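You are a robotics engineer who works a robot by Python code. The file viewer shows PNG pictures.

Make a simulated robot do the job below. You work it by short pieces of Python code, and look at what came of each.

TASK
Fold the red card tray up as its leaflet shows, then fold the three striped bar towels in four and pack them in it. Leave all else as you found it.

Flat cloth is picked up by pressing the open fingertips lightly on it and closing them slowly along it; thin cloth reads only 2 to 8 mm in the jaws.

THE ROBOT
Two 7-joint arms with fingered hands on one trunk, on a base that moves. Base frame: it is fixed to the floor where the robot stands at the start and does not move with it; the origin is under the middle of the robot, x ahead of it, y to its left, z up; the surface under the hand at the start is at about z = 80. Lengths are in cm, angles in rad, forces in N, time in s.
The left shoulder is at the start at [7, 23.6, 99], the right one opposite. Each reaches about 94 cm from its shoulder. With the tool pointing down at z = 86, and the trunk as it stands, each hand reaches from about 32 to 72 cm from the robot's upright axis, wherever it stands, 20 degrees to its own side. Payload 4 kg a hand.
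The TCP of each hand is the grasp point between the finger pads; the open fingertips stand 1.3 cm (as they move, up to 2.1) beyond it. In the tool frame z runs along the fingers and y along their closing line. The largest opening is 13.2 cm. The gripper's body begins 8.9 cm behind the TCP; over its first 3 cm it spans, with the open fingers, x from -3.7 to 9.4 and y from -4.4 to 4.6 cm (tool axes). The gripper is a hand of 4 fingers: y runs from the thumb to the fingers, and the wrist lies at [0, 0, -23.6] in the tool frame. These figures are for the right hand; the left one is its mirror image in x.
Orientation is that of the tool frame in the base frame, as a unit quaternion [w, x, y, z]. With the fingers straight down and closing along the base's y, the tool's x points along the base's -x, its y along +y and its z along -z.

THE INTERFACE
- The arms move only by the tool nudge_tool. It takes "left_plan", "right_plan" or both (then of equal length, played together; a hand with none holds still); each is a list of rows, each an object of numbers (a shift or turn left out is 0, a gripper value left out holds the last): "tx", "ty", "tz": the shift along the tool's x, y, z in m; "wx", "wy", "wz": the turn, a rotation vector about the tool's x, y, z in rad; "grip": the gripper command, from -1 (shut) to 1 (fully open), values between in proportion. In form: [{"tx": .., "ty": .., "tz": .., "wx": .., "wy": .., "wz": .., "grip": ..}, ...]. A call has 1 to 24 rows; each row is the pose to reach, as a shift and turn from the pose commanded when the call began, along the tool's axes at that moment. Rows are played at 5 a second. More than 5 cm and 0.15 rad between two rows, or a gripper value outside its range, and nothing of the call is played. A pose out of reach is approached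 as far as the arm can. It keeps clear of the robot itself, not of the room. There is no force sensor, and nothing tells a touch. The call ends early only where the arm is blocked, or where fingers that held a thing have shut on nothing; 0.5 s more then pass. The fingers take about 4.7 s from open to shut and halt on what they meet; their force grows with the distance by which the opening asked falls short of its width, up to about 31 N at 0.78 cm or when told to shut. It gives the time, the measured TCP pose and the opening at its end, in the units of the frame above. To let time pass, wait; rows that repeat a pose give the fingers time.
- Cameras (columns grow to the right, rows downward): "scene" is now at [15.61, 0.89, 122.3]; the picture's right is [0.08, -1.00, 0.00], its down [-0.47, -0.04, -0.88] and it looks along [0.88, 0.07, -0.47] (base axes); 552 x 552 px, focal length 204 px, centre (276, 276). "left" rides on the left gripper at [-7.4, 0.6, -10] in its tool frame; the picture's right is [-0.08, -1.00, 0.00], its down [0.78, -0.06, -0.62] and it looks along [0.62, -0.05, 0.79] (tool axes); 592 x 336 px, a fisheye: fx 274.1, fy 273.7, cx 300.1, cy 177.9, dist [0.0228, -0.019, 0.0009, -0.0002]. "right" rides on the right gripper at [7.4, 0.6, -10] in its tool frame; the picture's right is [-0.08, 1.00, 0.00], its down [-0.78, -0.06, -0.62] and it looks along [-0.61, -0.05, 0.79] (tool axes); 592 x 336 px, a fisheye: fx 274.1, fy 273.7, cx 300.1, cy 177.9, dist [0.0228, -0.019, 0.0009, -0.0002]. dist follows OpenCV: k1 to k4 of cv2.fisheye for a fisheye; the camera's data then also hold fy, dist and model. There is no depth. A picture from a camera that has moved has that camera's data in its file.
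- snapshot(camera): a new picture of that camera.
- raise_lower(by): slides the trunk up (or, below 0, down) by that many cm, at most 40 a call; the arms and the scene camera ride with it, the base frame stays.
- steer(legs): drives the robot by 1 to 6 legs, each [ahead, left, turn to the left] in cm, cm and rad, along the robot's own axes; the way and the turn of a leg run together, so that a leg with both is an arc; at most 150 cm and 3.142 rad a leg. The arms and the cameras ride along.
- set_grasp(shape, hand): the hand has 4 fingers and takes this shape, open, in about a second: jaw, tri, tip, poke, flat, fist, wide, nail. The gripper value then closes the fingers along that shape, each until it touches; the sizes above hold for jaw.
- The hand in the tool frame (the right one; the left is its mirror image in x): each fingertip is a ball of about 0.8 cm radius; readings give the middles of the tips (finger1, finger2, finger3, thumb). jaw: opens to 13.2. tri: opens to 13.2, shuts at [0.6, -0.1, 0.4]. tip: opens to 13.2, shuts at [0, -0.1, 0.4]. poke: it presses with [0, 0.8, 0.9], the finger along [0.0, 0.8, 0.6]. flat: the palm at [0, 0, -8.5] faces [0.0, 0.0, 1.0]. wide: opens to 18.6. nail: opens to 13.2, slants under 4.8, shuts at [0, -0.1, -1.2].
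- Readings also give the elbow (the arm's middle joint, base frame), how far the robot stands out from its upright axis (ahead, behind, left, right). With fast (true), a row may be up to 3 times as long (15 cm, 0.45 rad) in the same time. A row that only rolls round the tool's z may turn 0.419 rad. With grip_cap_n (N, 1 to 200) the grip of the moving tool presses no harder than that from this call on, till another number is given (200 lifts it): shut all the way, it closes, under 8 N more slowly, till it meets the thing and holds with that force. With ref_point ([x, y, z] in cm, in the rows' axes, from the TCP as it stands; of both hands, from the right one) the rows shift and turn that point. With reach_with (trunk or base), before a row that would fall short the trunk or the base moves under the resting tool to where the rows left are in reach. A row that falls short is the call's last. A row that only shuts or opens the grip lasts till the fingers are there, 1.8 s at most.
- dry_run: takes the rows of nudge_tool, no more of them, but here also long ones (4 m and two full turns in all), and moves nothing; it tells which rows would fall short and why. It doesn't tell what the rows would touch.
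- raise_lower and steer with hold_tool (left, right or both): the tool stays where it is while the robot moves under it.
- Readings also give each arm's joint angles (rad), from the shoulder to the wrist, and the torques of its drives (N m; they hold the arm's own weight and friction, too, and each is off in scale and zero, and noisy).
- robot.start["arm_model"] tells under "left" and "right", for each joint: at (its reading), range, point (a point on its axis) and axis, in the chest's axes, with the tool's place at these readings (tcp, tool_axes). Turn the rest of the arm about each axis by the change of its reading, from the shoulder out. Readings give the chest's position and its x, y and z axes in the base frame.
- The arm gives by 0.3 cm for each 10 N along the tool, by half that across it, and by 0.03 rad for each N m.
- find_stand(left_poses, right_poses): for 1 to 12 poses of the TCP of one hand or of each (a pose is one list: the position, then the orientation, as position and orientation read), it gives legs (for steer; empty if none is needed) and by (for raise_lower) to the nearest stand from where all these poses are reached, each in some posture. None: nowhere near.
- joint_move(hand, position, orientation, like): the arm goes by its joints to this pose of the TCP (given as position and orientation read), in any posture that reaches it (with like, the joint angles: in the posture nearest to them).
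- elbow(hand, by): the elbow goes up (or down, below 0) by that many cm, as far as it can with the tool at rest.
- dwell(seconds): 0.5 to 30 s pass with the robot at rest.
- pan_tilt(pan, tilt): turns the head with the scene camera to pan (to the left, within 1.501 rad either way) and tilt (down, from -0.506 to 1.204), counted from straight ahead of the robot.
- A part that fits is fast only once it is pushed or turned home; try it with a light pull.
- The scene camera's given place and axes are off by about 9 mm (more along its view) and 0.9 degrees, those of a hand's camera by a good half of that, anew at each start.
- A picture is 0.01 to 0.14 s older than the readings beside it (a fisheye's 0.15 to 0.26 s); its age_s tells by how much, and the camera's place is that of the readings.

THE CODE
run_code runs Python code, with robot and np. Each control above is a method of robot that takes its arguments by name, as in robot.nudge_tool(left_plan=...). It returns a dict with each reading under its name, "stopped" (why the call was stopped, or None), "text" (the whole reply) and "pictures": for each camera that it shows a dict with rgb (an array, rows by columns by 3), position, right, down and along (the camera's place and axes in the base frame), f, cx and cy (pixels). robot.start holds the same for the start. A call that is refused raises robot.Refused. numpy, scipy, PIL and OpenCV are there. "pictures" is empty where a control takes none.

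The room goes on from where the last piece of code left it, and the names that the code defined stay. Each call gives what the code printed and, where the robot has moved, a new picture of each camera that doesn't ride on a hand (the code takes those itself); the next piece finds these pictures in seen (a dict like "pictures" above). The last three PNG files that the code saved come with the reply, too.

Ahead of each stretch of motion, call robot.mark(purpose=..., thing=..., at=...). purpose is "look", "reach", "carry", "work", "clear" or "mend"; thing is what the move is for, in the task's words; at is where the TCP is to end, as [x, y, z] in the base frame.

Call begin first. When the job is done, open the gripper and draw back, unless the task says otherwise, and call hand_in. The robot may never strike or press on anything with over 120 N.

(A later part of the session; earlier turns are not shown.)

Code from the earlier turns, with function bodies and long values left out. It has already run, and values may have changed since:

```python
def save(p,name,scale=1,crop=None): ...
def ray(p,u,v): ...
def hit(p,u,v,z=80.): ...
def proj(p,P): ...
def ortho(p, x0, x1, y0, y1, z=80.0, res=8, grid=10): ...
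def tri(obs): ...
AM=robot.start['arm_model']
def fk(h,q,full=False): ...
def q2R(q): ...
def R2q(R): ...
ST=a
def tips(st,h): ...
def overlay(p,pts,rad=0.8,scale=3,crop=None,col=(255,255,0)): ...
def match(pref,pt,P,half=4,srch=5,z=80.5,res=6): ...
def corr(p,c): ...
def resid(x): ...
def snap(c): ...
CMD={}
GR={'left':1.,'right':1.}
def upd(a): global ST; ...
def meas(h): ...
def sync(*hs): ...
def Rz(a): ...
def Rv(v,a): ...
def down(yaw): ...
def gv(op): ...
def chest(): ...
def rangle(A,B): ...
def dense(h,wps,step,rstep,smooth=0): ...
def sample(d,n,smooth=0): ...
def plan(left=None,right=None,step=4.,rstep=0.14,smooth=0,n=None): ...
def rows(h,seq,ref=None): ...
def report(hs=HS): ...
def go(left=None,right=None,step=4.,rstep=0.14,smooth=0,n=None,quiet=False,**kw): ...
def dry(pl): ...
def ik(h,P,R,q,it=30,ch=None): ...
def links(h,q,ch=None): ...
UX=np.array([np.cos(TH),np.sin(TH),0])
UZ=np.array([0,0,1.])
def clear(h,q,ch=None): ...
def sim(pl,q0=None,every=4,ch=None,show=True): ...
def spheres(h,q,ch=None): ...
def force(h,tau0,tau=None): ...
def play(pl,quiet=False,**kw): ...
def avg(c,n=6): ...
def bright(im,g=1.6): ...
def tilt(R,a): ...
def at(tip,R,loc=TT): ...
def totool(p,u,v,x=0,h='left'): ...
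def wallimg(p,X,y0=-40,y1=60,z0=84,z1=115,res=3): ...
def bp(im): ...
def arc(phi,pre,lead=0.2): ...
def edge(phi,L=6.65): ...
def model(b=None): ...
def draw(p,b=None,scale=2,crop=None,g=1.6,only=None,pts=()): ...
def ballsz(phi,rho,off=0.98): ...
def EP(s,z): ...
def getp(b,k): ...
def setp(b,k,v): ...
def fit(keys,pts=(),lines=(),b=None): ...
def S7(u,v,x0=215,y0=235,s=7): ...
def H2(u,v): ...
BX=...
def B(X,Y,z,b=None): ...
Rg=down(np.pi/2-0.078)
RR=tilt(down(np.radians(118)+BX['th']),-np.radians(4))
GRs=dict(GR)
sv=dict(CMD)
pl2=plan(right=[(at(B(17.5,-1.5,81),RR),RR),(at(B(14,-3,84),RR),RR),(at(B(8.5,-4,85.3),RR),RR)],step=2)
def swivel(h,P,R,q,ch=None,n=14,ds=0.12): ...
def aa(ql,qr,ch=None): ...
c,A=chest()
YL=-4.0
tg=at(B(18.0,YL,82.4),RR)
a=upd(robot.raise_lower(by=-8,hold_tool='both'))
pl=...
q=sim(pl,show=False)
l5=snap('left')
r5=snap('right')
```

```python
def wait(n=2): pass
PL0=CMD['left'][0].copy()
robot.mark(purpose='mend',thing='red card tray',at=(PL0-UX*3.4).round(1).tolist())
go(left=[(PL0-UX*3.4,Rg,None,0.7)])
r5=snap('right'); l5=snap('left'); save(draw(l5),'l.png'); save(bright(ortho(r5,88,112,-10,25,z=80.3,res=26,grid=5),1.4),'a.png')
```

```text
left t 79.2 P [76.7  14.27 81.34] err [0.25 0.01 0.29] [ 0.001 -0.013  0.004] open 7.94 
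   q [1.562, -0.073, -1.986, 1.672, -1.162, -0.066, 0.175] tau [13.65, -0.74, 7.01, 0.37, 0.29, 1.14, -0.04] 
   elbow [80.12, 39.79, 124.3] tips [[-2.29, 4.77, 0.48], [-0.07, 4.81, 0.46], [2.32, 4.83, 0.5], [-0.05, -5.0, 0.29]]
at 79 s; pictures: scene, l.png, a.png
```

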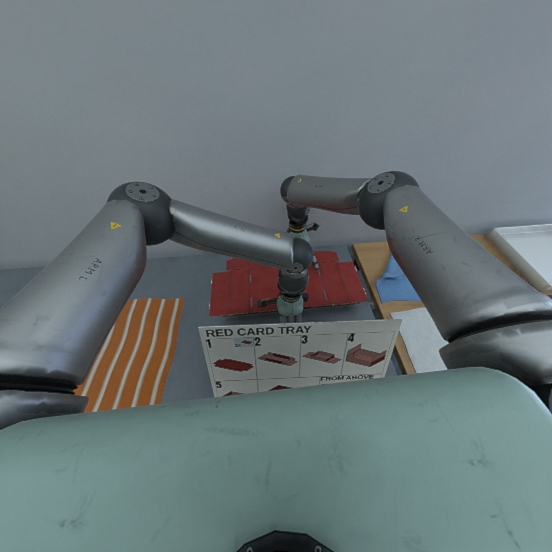

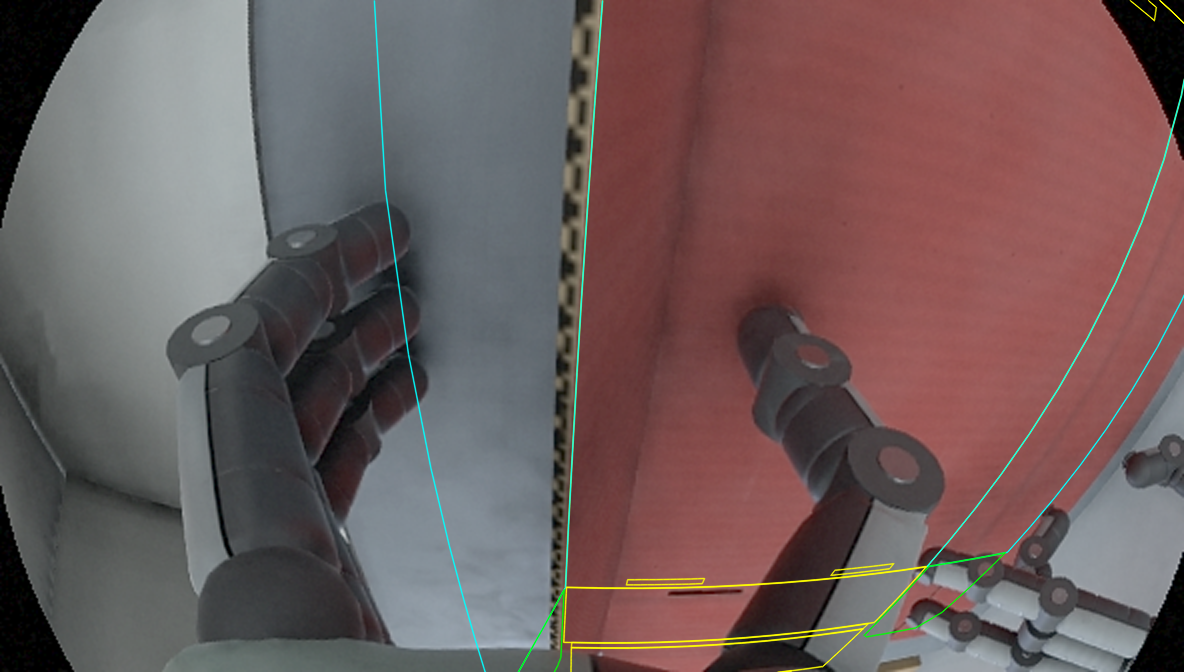

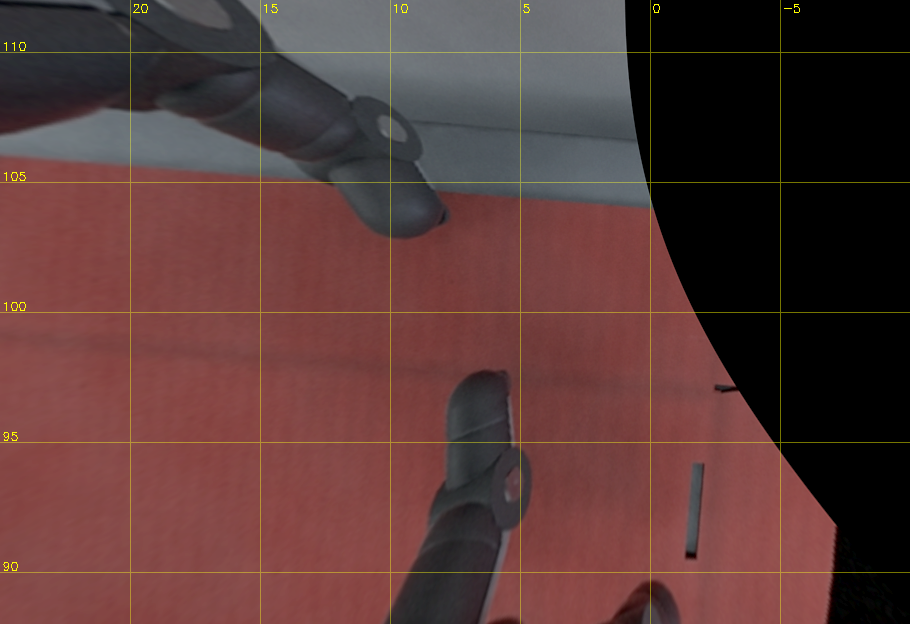

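```python
Pa=np.array([75.55,14.3,81.75])
robot.mark(purpose='mend',thing='red card tray',at=Pa.tolist())
go(left=[(CMD['left'][0]+[0,0,0.7],Rg,gv(7),0.5),(Pa,Rg,gv(1.5))],n=13)
r5=snap('right'); l5=snap('left'); save(draw(l5),'l.png'); save(bright(ortho(r5,88,112,-10,25,z=80.3,res=26,grid=5),1.4),'a.png')
```

```text
left t 83.7 P [75.59 14.42 81.78] err [0.04 0.12 0.03] [0.003 0.003 0.003] open 1.56 
   q [1.564, -0.07, -1.972, 1.703, -1.175, -0.059, 0.197] tau [17.24, 0.18, 9.31, -0.68, 0.04, 0.04, -0.07] 
   elbow [80.11, 39.89, 124.5] tips [[-2.31, 1.31, 0.41], [0.05, 1.39, 0.38], [2.38, 1.4, 0.4], [-0.01, -1.26, 0.14]]
at 84 s; pictures: scene, l.png, a.png
```

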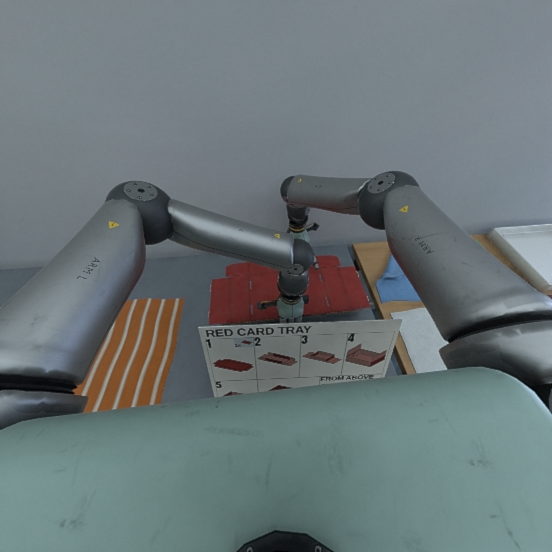

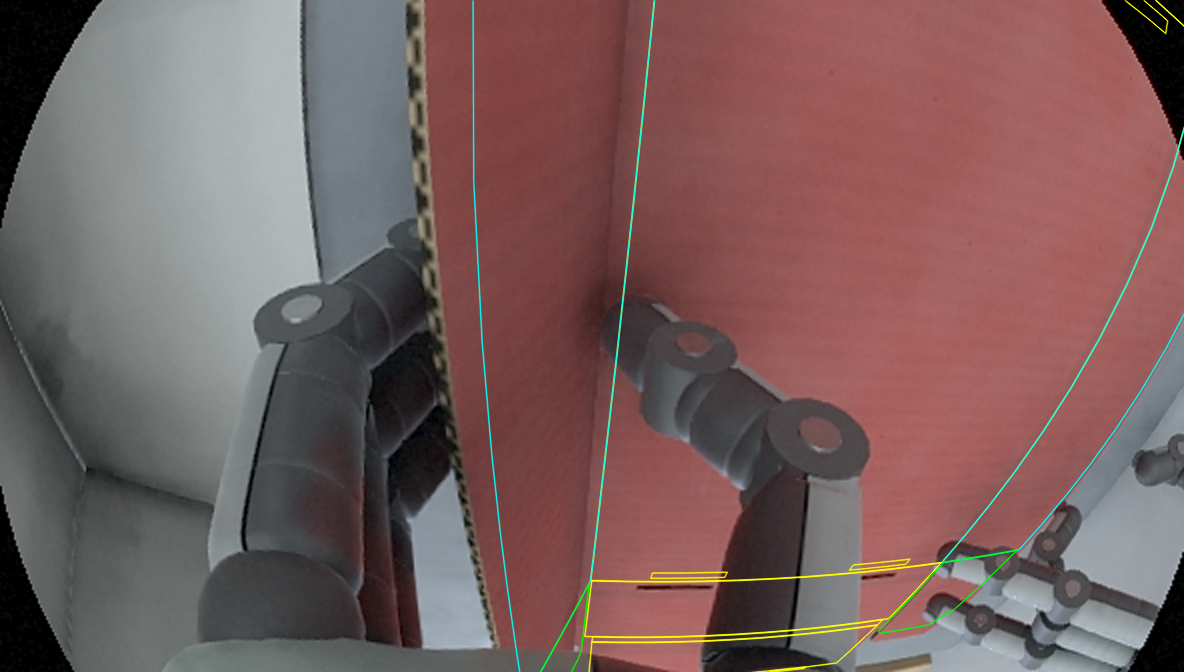

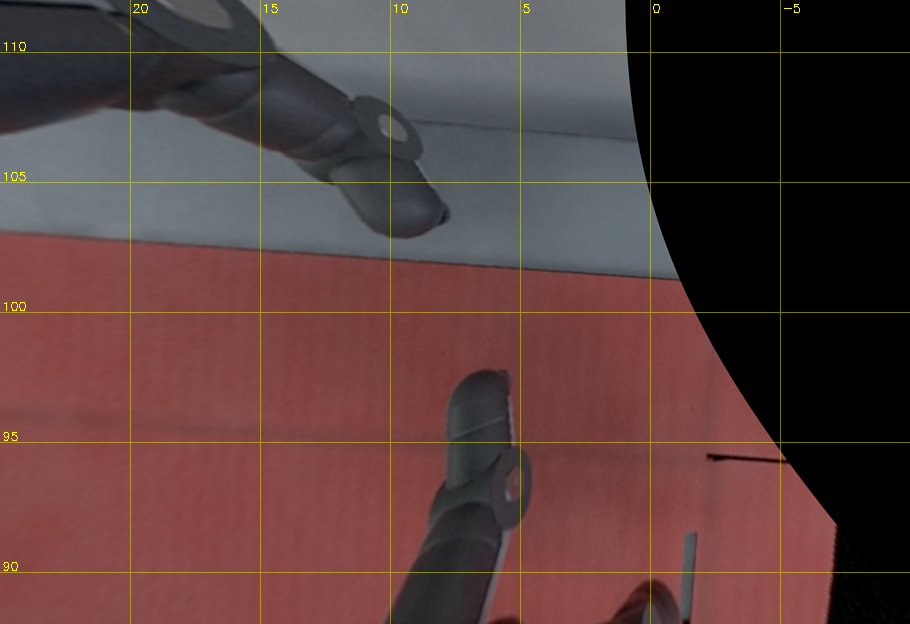

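```python
E=np.array([101.8,7.1,0]); nn=-np.array([np.cos(0.07),-np.sin(0.07),0])
TTr=np.array([0,-3.2,-1.25])
def EP(s,z): return at(E+nn*s+[0,0,z],RR,TTr)
robot.mark(purpose='reach',thing='red card tray, far long wall',at=EP(-1.1,80.9).round(1).tolist())
go(left=[(None,None,gv(8))],right=[(EP(-1.2,81.6),RR)],n=14,quiet=True); t0r=np.array(ST['right_joint torques']); print(ST['left_opening'])
go(left=[([79.45,14.0,81.75],Rg,None,1.0),([79.45,14.0,81.02],Rg,None,0.3)],right=[(EP(-1.15,80.85),RR)]); print(force('right',t0r),tips(ST,'right')[3].round(2))
r5=snap('right'); l5=snap('left'); save(draw(l5),'l.png'); save(bright(ortho(r5,88,112,-10,25,z=80.3,res=26,grid=5),1.4),'a.png')
```

```text
7.74
left t 89.4 P [79.36 14.06 81.39] err [-0.09  0.06  0.37] [0.001 0.001 0.003] open 8.05 
   q [1.562, -0.072, -1.988, 1.574, -1.155, -0.01, 0.08] tau [16.73, 0.74, 5.87, -1.6, 0.06, -0.72, -0.02] 
   elbow [80.1, 39.8, 124.4] tips [[-2.27, 4.92, 0.55], [0.05, 4.79, 0.43], [2.36, 4.9, 0.44], [0.07, -4.93, 0.31]]
right t 89.4 P [100.09   5.82  80.14] err [0.15 0.12 0.31] [ 0.004 -0.005 -0.001] open 4.3 
   q [1.548, 0.113, -2.196, 0.89, -1.107, 0.382, -1.204] tau [22.18, 0.74, 6.2, -1.28, -0.1, 0.07, 0.03] 
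   elbow [77.0, -3.21, 123.32] tips [[2.3, 10.2, -1.29], [0.05, 3.05, -1.05], [-2.29, 9.9, -0.9], [-0.01, -3.12, -1.27]]
[ 0.7 -0.2  6. ] [103.01   7.11  81.21]
at 89 s; pictures: scene, l.png, a.png
```

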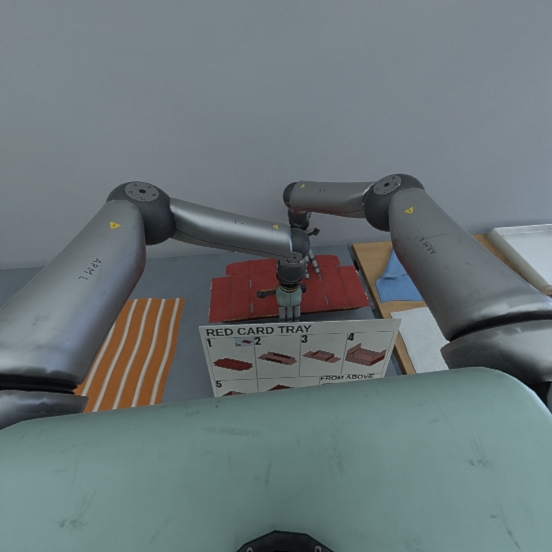

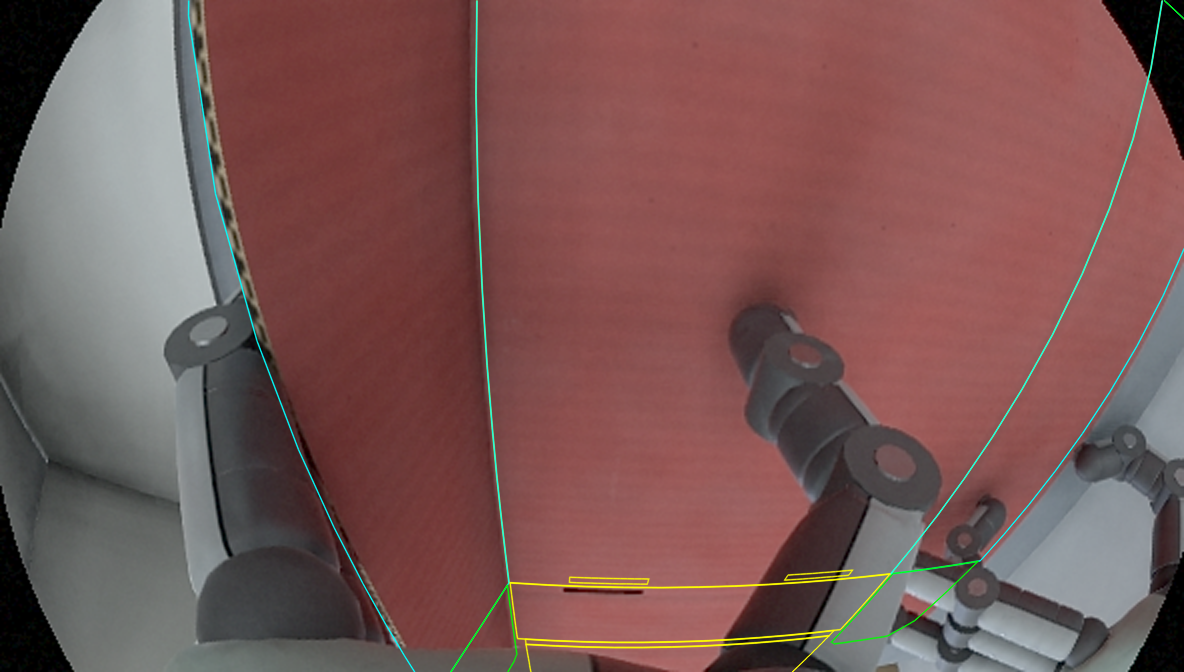

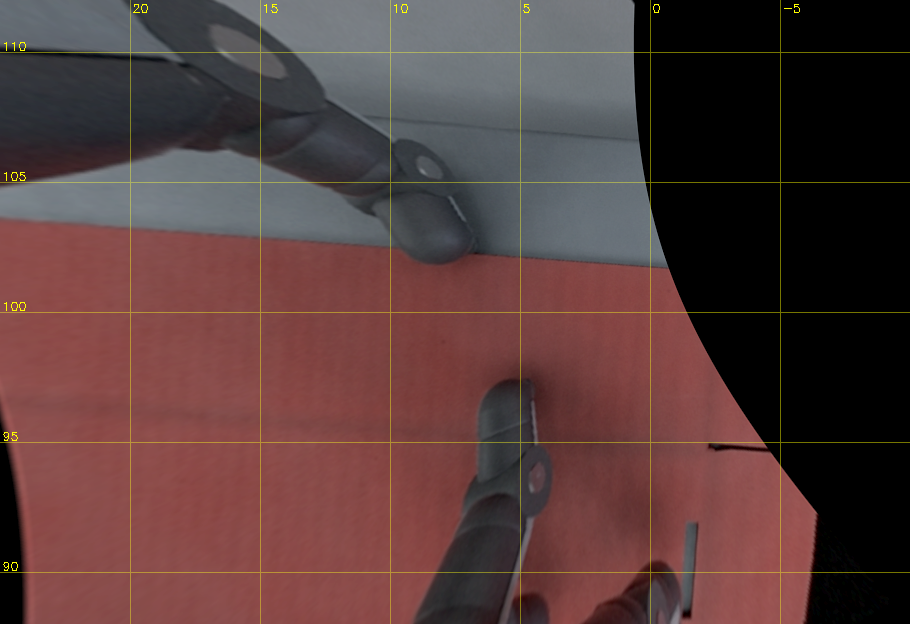

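```python
save(bright(r5,1.9),'r.png',10,(180,130,300,230)); save(bright(l5,1.7),'l.png',10,(470,190,592,290))
```

```text
at 89 s; pictures: r.png, l.png
```

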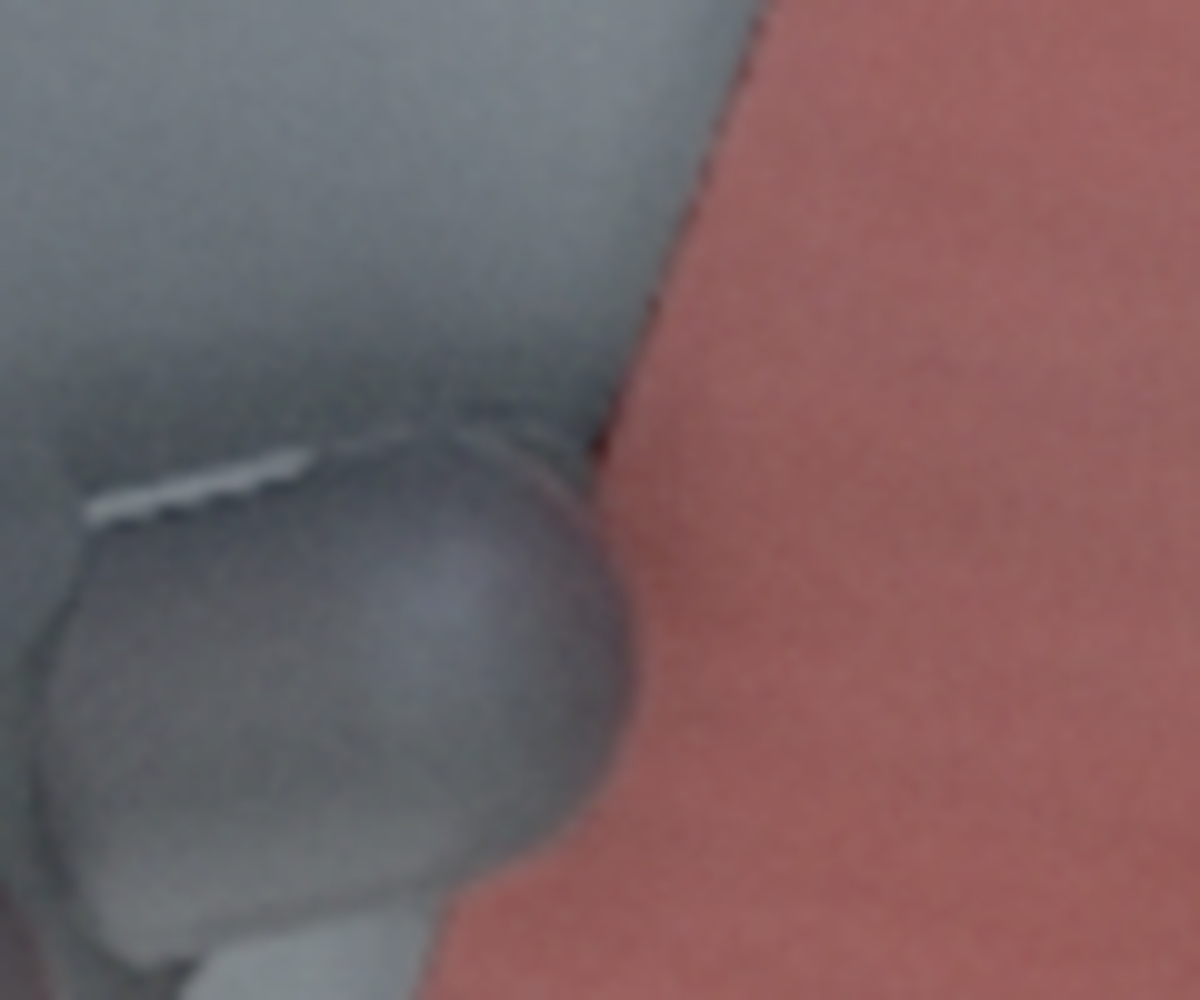

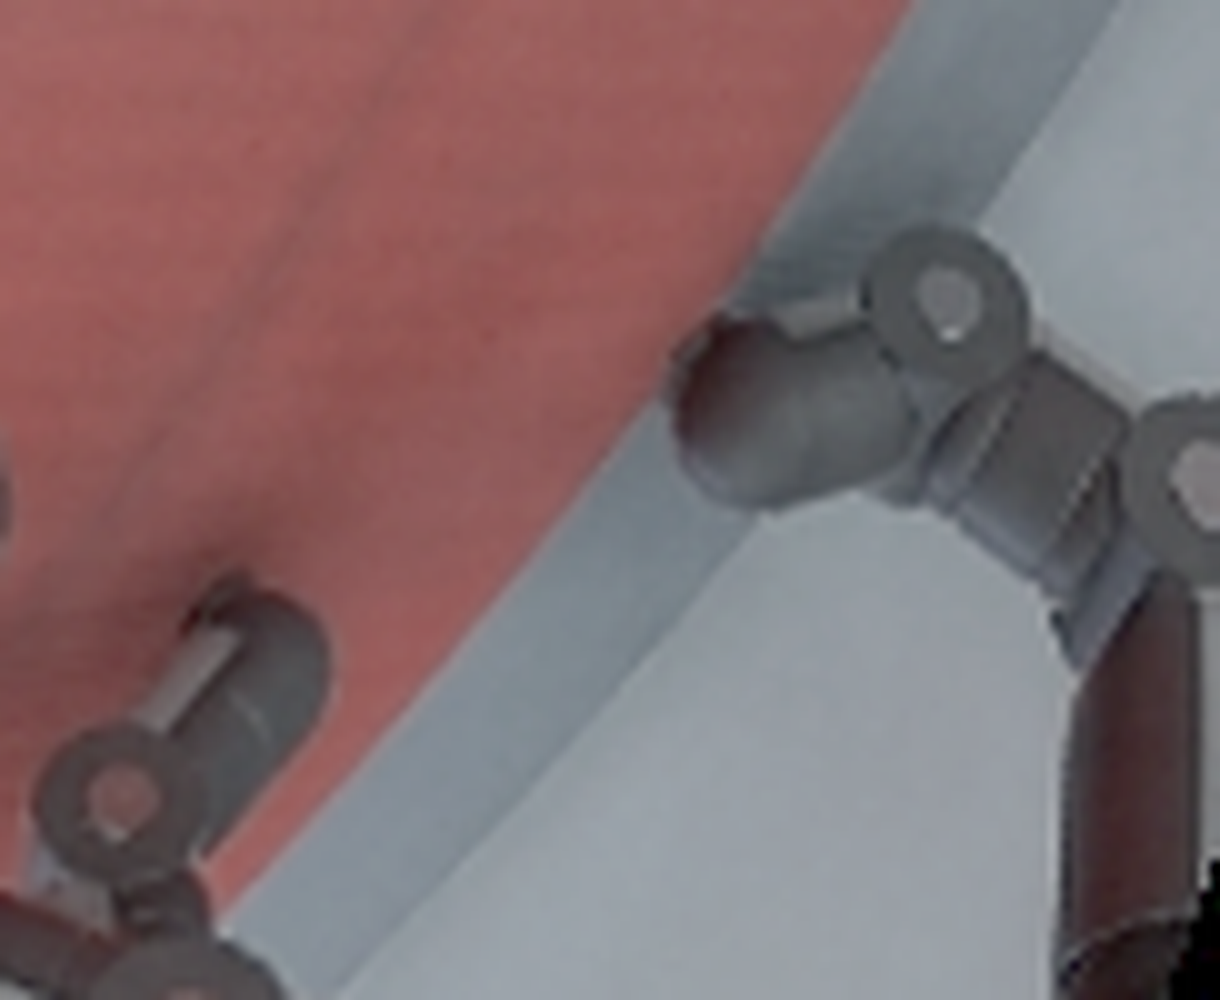

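```python
E=np.array([102.3,7.1,0])
go(right=[(EP(-1.25,80.85),RR,None,0.3)]); print(force('right',t0r),tips(ST,'right')[3].round(2))
r5=snap('right'); l5=snap('left'); save(bright(r5,1.9),'r.png',10,(180,130,300,230)); save(bright(l5,1.7),'l.png',10,(470,190,592,290))
```

```text
right t 90.3 P [100.58   5.76  80.02] err [0.04 0.07 0.19] [ 0.004 -0.003 -0.001] open 4.26 
   q [1.539, 0.091, -2.211, 0.84, -1.108, 0.41, -1.223] tau [24.21, 1.19, 6.16, -1.93, 0.18, -0.17, 0.1] 
   elbow [77.1, -2.38, 123.0] tips [[2.3, 10.2, -1.29], [0.05, 3.05, -1.05], [-2.29, 9.9, -0.9], [-0.06, -3.23, -1.18]]
[-0.8  0.1  3.9] [103.58   7.14  80.98]
at 90 s; pictures: scene, r.png, l.png
```

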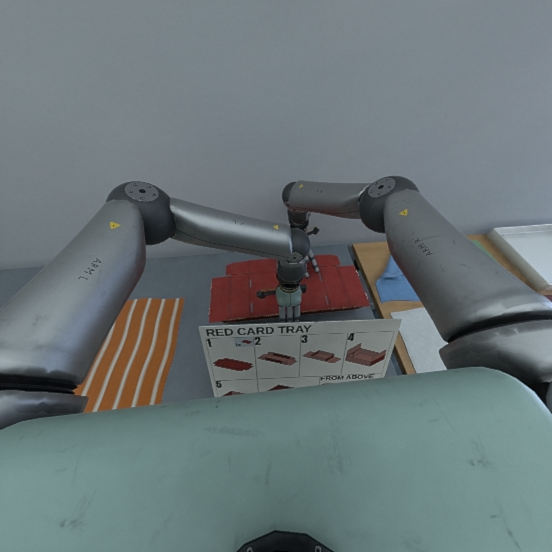

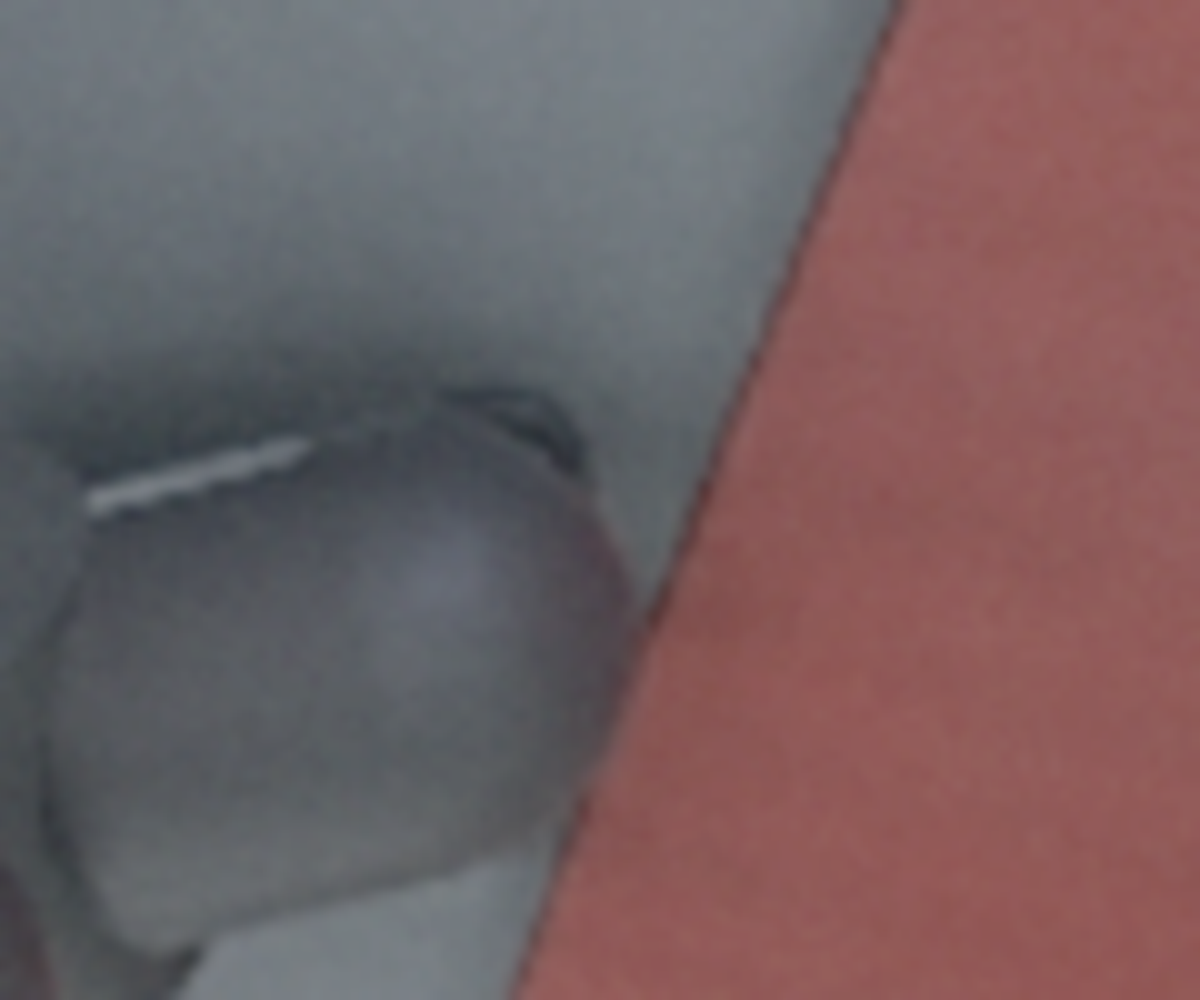

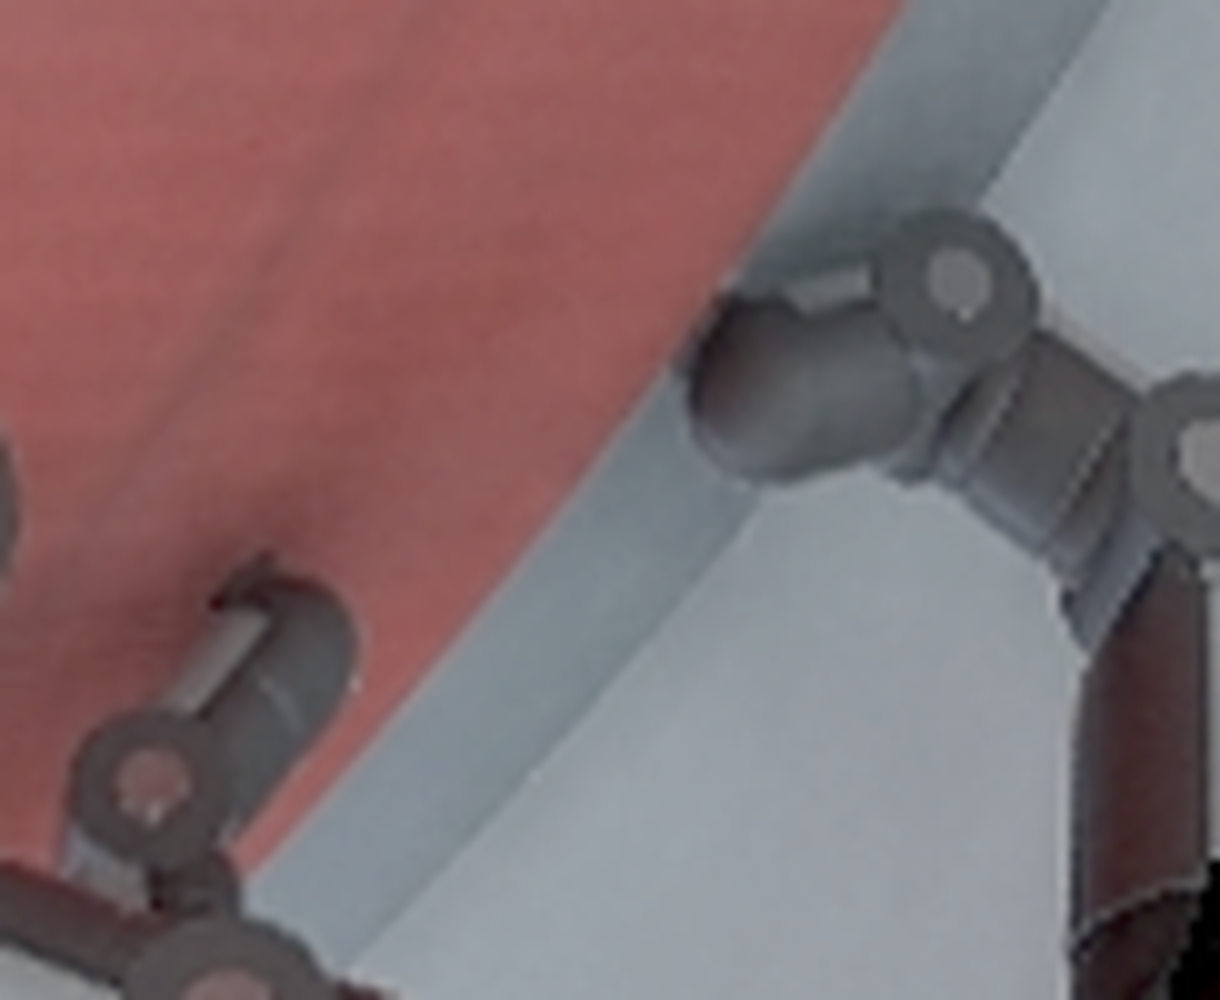

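```python
robot.mark(purpose='work',thing='red card tray, far long wall',at=EP(0.8,80.8).round(1).tolist())
go(right=[(EP(0.8,80.8),RR,None,0.35)]); print(force('right',t0r),tips(ST,'right')[3].round(2)); report(['left'])
r5=snap('right'); l5=snap('left'); save(bright(r5,1.9),'r.png',10,(180,130,300,230)); save(draw(l5),'l.png'); save(bright(ortho(r5,88,112,-10,25,z=80.3,res=26,grid=5),1.4),'a.png')
```

```text
right t 92.0 P [98.96  5.87 80.03] err [0.46 0.03 0.25] [ 0.003 -0.007 -0.008] open 4.66 
   q [1.559, 0.162, -2.164, 0.993, -1.105, 0.323, -1.157] tau [18.97, -0.66, 6.26, 1.47, -1.71, 1.6, -0.12] 
   elbow [76.91, -4.8, 123.79] tips [[2.3, 10.2, -1.29], [0.05, 3.05, -1.05], [-2.29, 9.9, -0.9], [0.07, -3.42, -1.21]]
[ 9.2 -1.1  4.7] [102.19   7.18  81.03]
left t 92.0 P [79.39 14.07 81.39] err [-0.06  0.07  0.37] [-0.    -0.006  0.002] open 7.97 
   q [1.564, -0.07, -1.988, 1.585, -1.154, -0.021, 0.086] tau [16.8, 1.21, 6.28, -2.2, 0.12, -0.84, 0.0] 
   elbow [80.22, 39.9, 124.4] tips [[-2.28, 4.77, 0.55], [0.05, 4.79, 0.43], [2.25, 4.75, 0.57], [0.04, -4.8, 0.36]]
at 92 s; pictures: scene, r.png, l.png, a.png
```

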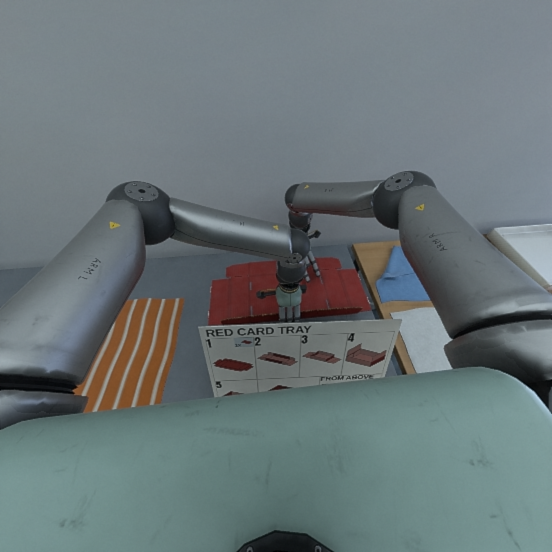

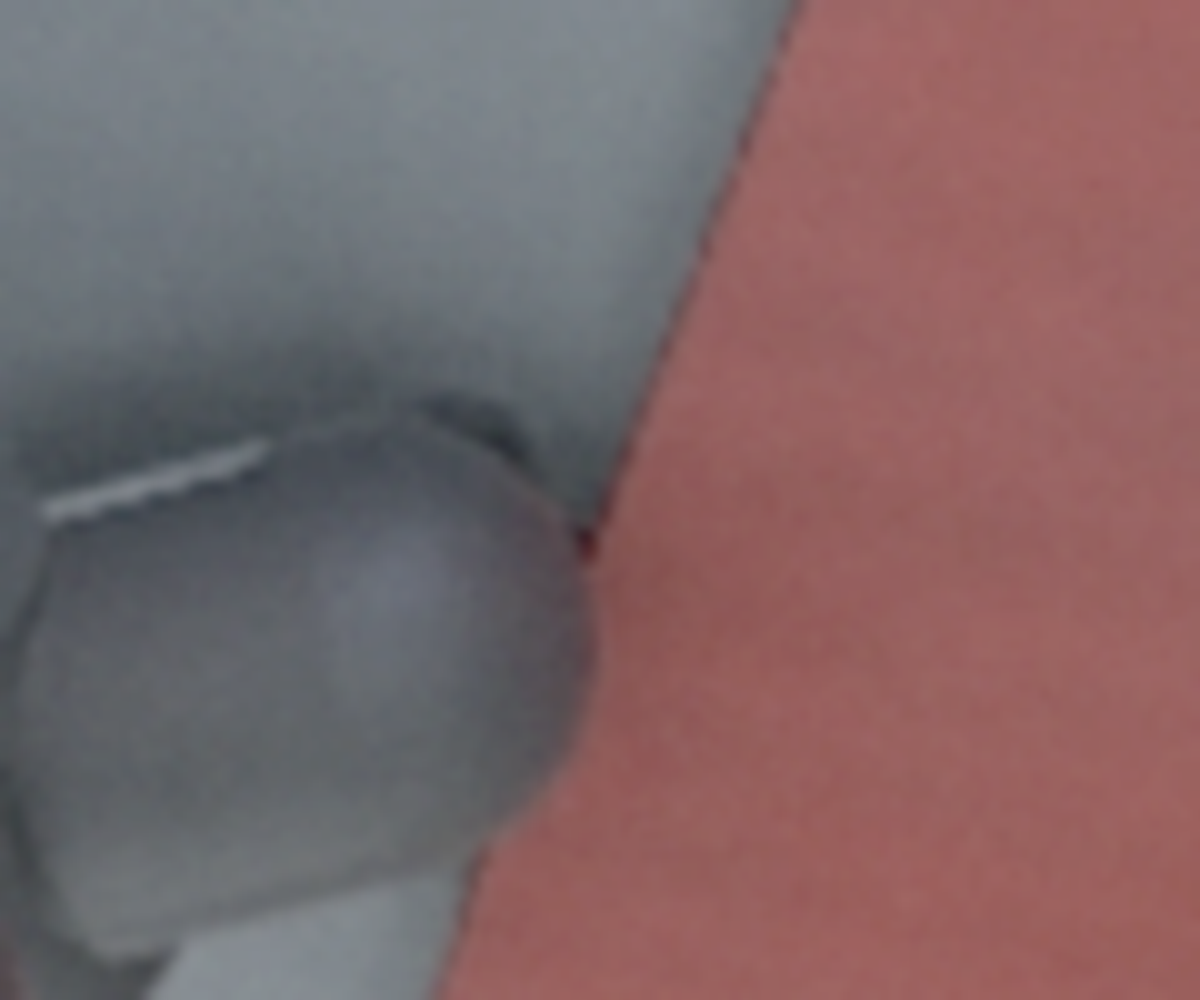

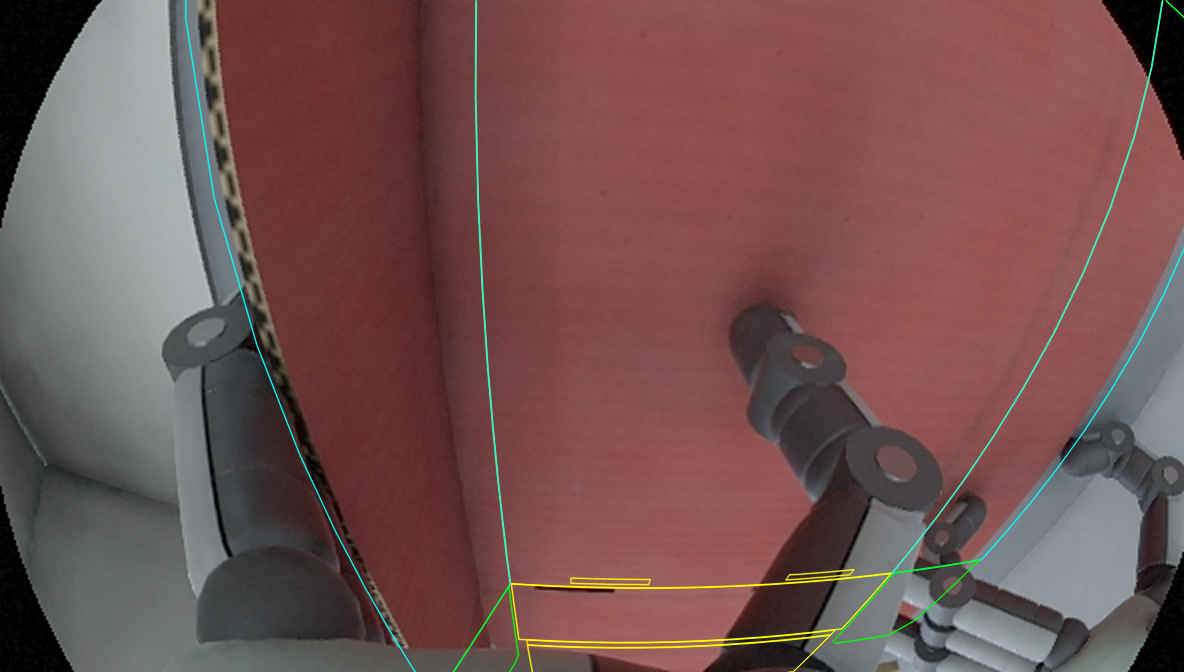

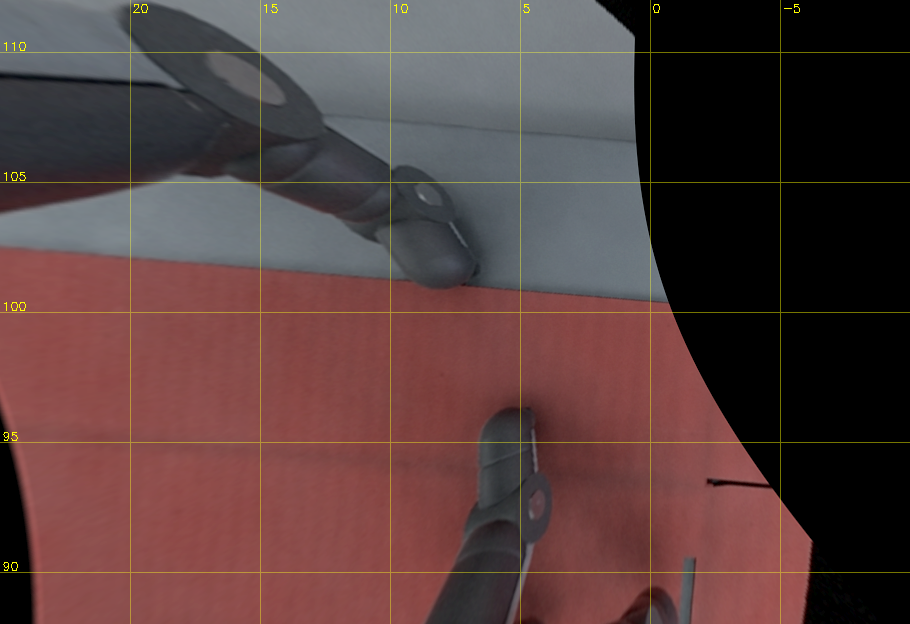

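```python
go(right=[(EP(1.55,80.85),RR,None,0.3)]); print(force('right',t0r),tips(ST,'right')[3].round(2)); report(['left'])
r5=snap('right'); save(bright(r5,1.9),'r.png',10,(180,130,300,230)); save(bright(ortho(r5,88,112,-10,25,z=80.3,res=26,grid=5),1.4),'a.png')
```

```text
right t 93.4 P [98.31  5.77 80.12] err [ 0.56 -0.12  0.29] [ 0.001 -0.011 -0.01 ] open 4.68 
   q [1.566, 0.185, -2.154, 1.04, -1.107, 0.298, -1.136] tau [17.67, -1.85, 6.69, 2.8, -1.85, 2.39, -0.25] 
   elbow [76.7, -5.6, 124.0] tips [[2.3, 10.2, -1.29], [0.05, 3.05, -1.05], [-2.3, 10.2, -1.24], [-0.02, -3.61, -1.18]]
[11.9 -2.9  4.6] [101.68   7.23  81.08]
left t 93.4 P [79.29 14.06 81.34] err [-0.16  0.06  0.32] [ 0.001 -0.007  0.   ] open 8.15 
   q [1.564, -0.072, -1.99, 1.59, -1.155, -0.024, 0.089] tau [17.95, 0.85, 6.32, -3.04, 0.24, -1.34, -0.03] 
   elbow [80.09, 39.92, 124.39] tips [[-2.27, 4.91, 0.48], [-0.05, 4.9, 0.49], [2.31, 4.87, 0.45], [-0.01, -5.0, 0.36]]
at 93 s; pictures: scene, r.png, a.png
```

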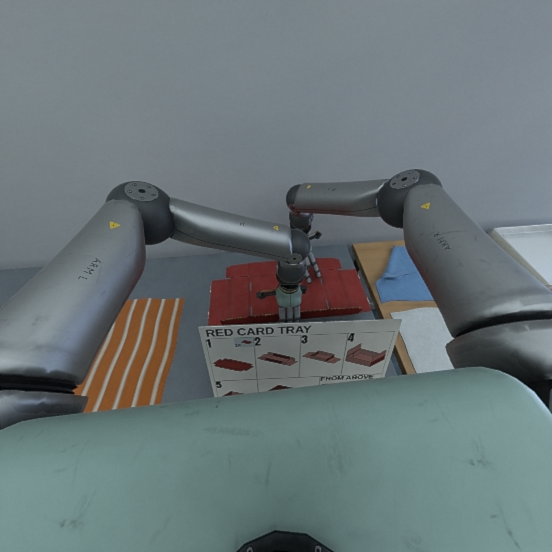

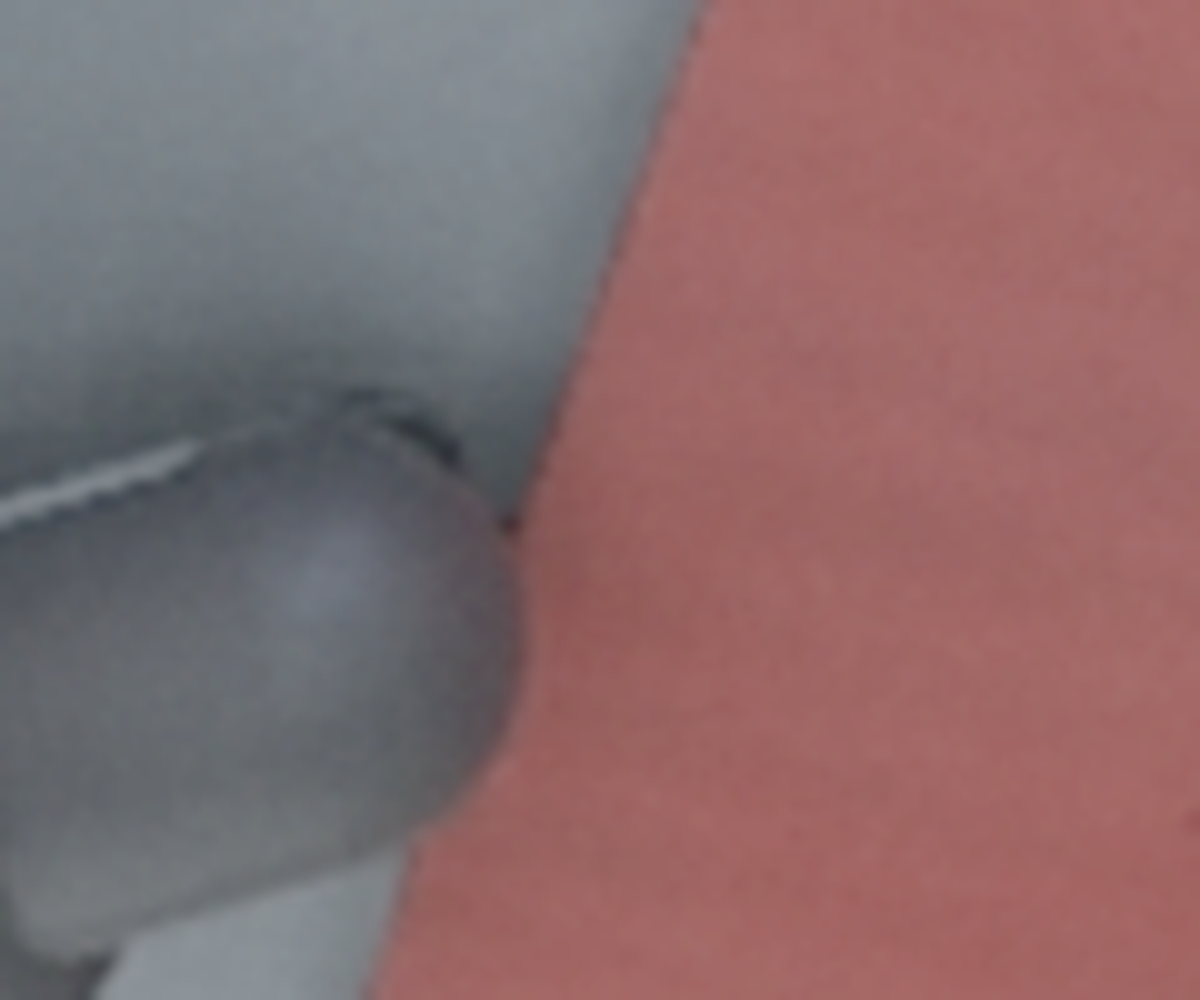

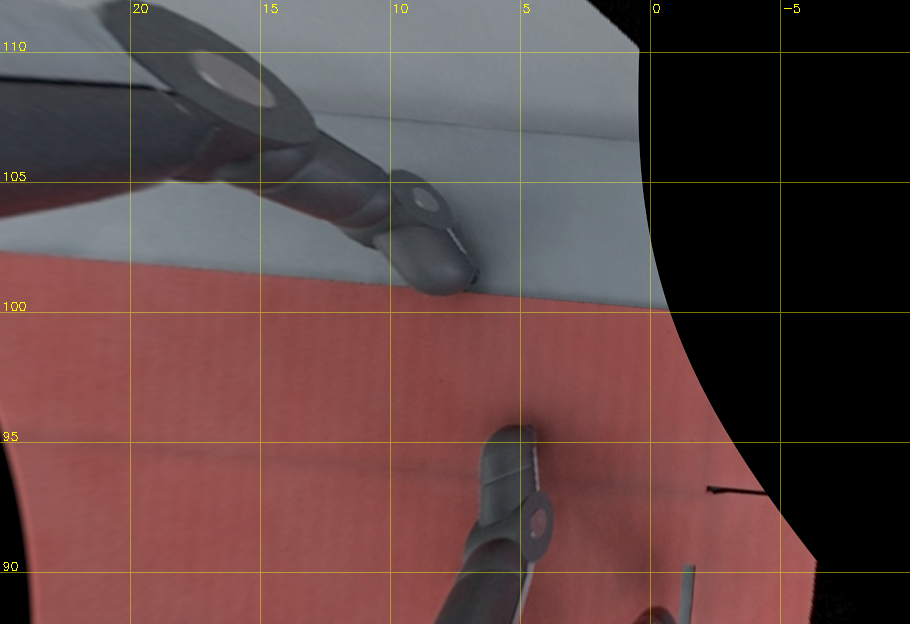

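```python
c0=CMD['right'][0].copy()
wp=[(c0+edge(f)+nn*d+UZ*0.25,RR,None,0.35 if f<15 else 0.5) for f,d in ((6,0.1),(13,0.15),(21,0.2),(30,0.2),(38,0.2))]
robot.mark(purpose='work',thing='red card tray, far long wall',at=wp[-1][0].round(1).tolist())
go(right=wp); print(force('right',t0r),tips(ST,'right')[3].round(2)); report(['left'])
r5=snap('right'); l5=snap('left'); BX.update(x=84.7,y=12.7,th=-0.09,near=80,far=35); save(draw(r5),'r.png'); save(draw(l5),'l.png')
```

```text
>> ['stopped in row 8 (right hand): the held thing left the tool; the commanded pose is now the measured one']
STOPPED stopped in row 8 (right hand): the held thing left the tool; the commanded pose is now the measured one
right t 95.8 P [97.    6.01 82.74] err [ 0.85  0.01 -1.43] [0.001 0.001 0.001] open 4.22 
   q [1.621, 0.23, -2.121, 1.159, -1.15, 0.281, -1.105] tau [25.22, 1.7, 8.38, -1.29, -0.19, -0.09, 0.1] 
   elbow [76.52, -7.11, 126.01] tips [[2.3, 10.2, -1.29], [0.05, 3.05, -1.05], [-2.3, 10.2, -1.24], [0.1, -3.12, -1.32]]
[ 0.6 -0.1  0.4] [99.97  7.21 83.84]
left t 95.8 P [79.52 14.09 81.38] err [0.07 0.09 0.36] [ 0.001 -0.013  0.   ] open 6.91 
   q [1.566, -0.072, -1.99, 1.59, -1.157, -0.028, 0.089] tau [17.27, -0.32, 9.19, -1.08, 0.27, 0.02, 0.0] 
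   elbow [80.13, 39.9, 124.51] tips [[-2.34, 4.39, 0.59], [-0.05, 4.42, 0.51], [2.29, 4.46, 0.48], [-0.01, -4.15, 0.3]]
at 96 s; pictures: scene, r.png, l.png
```

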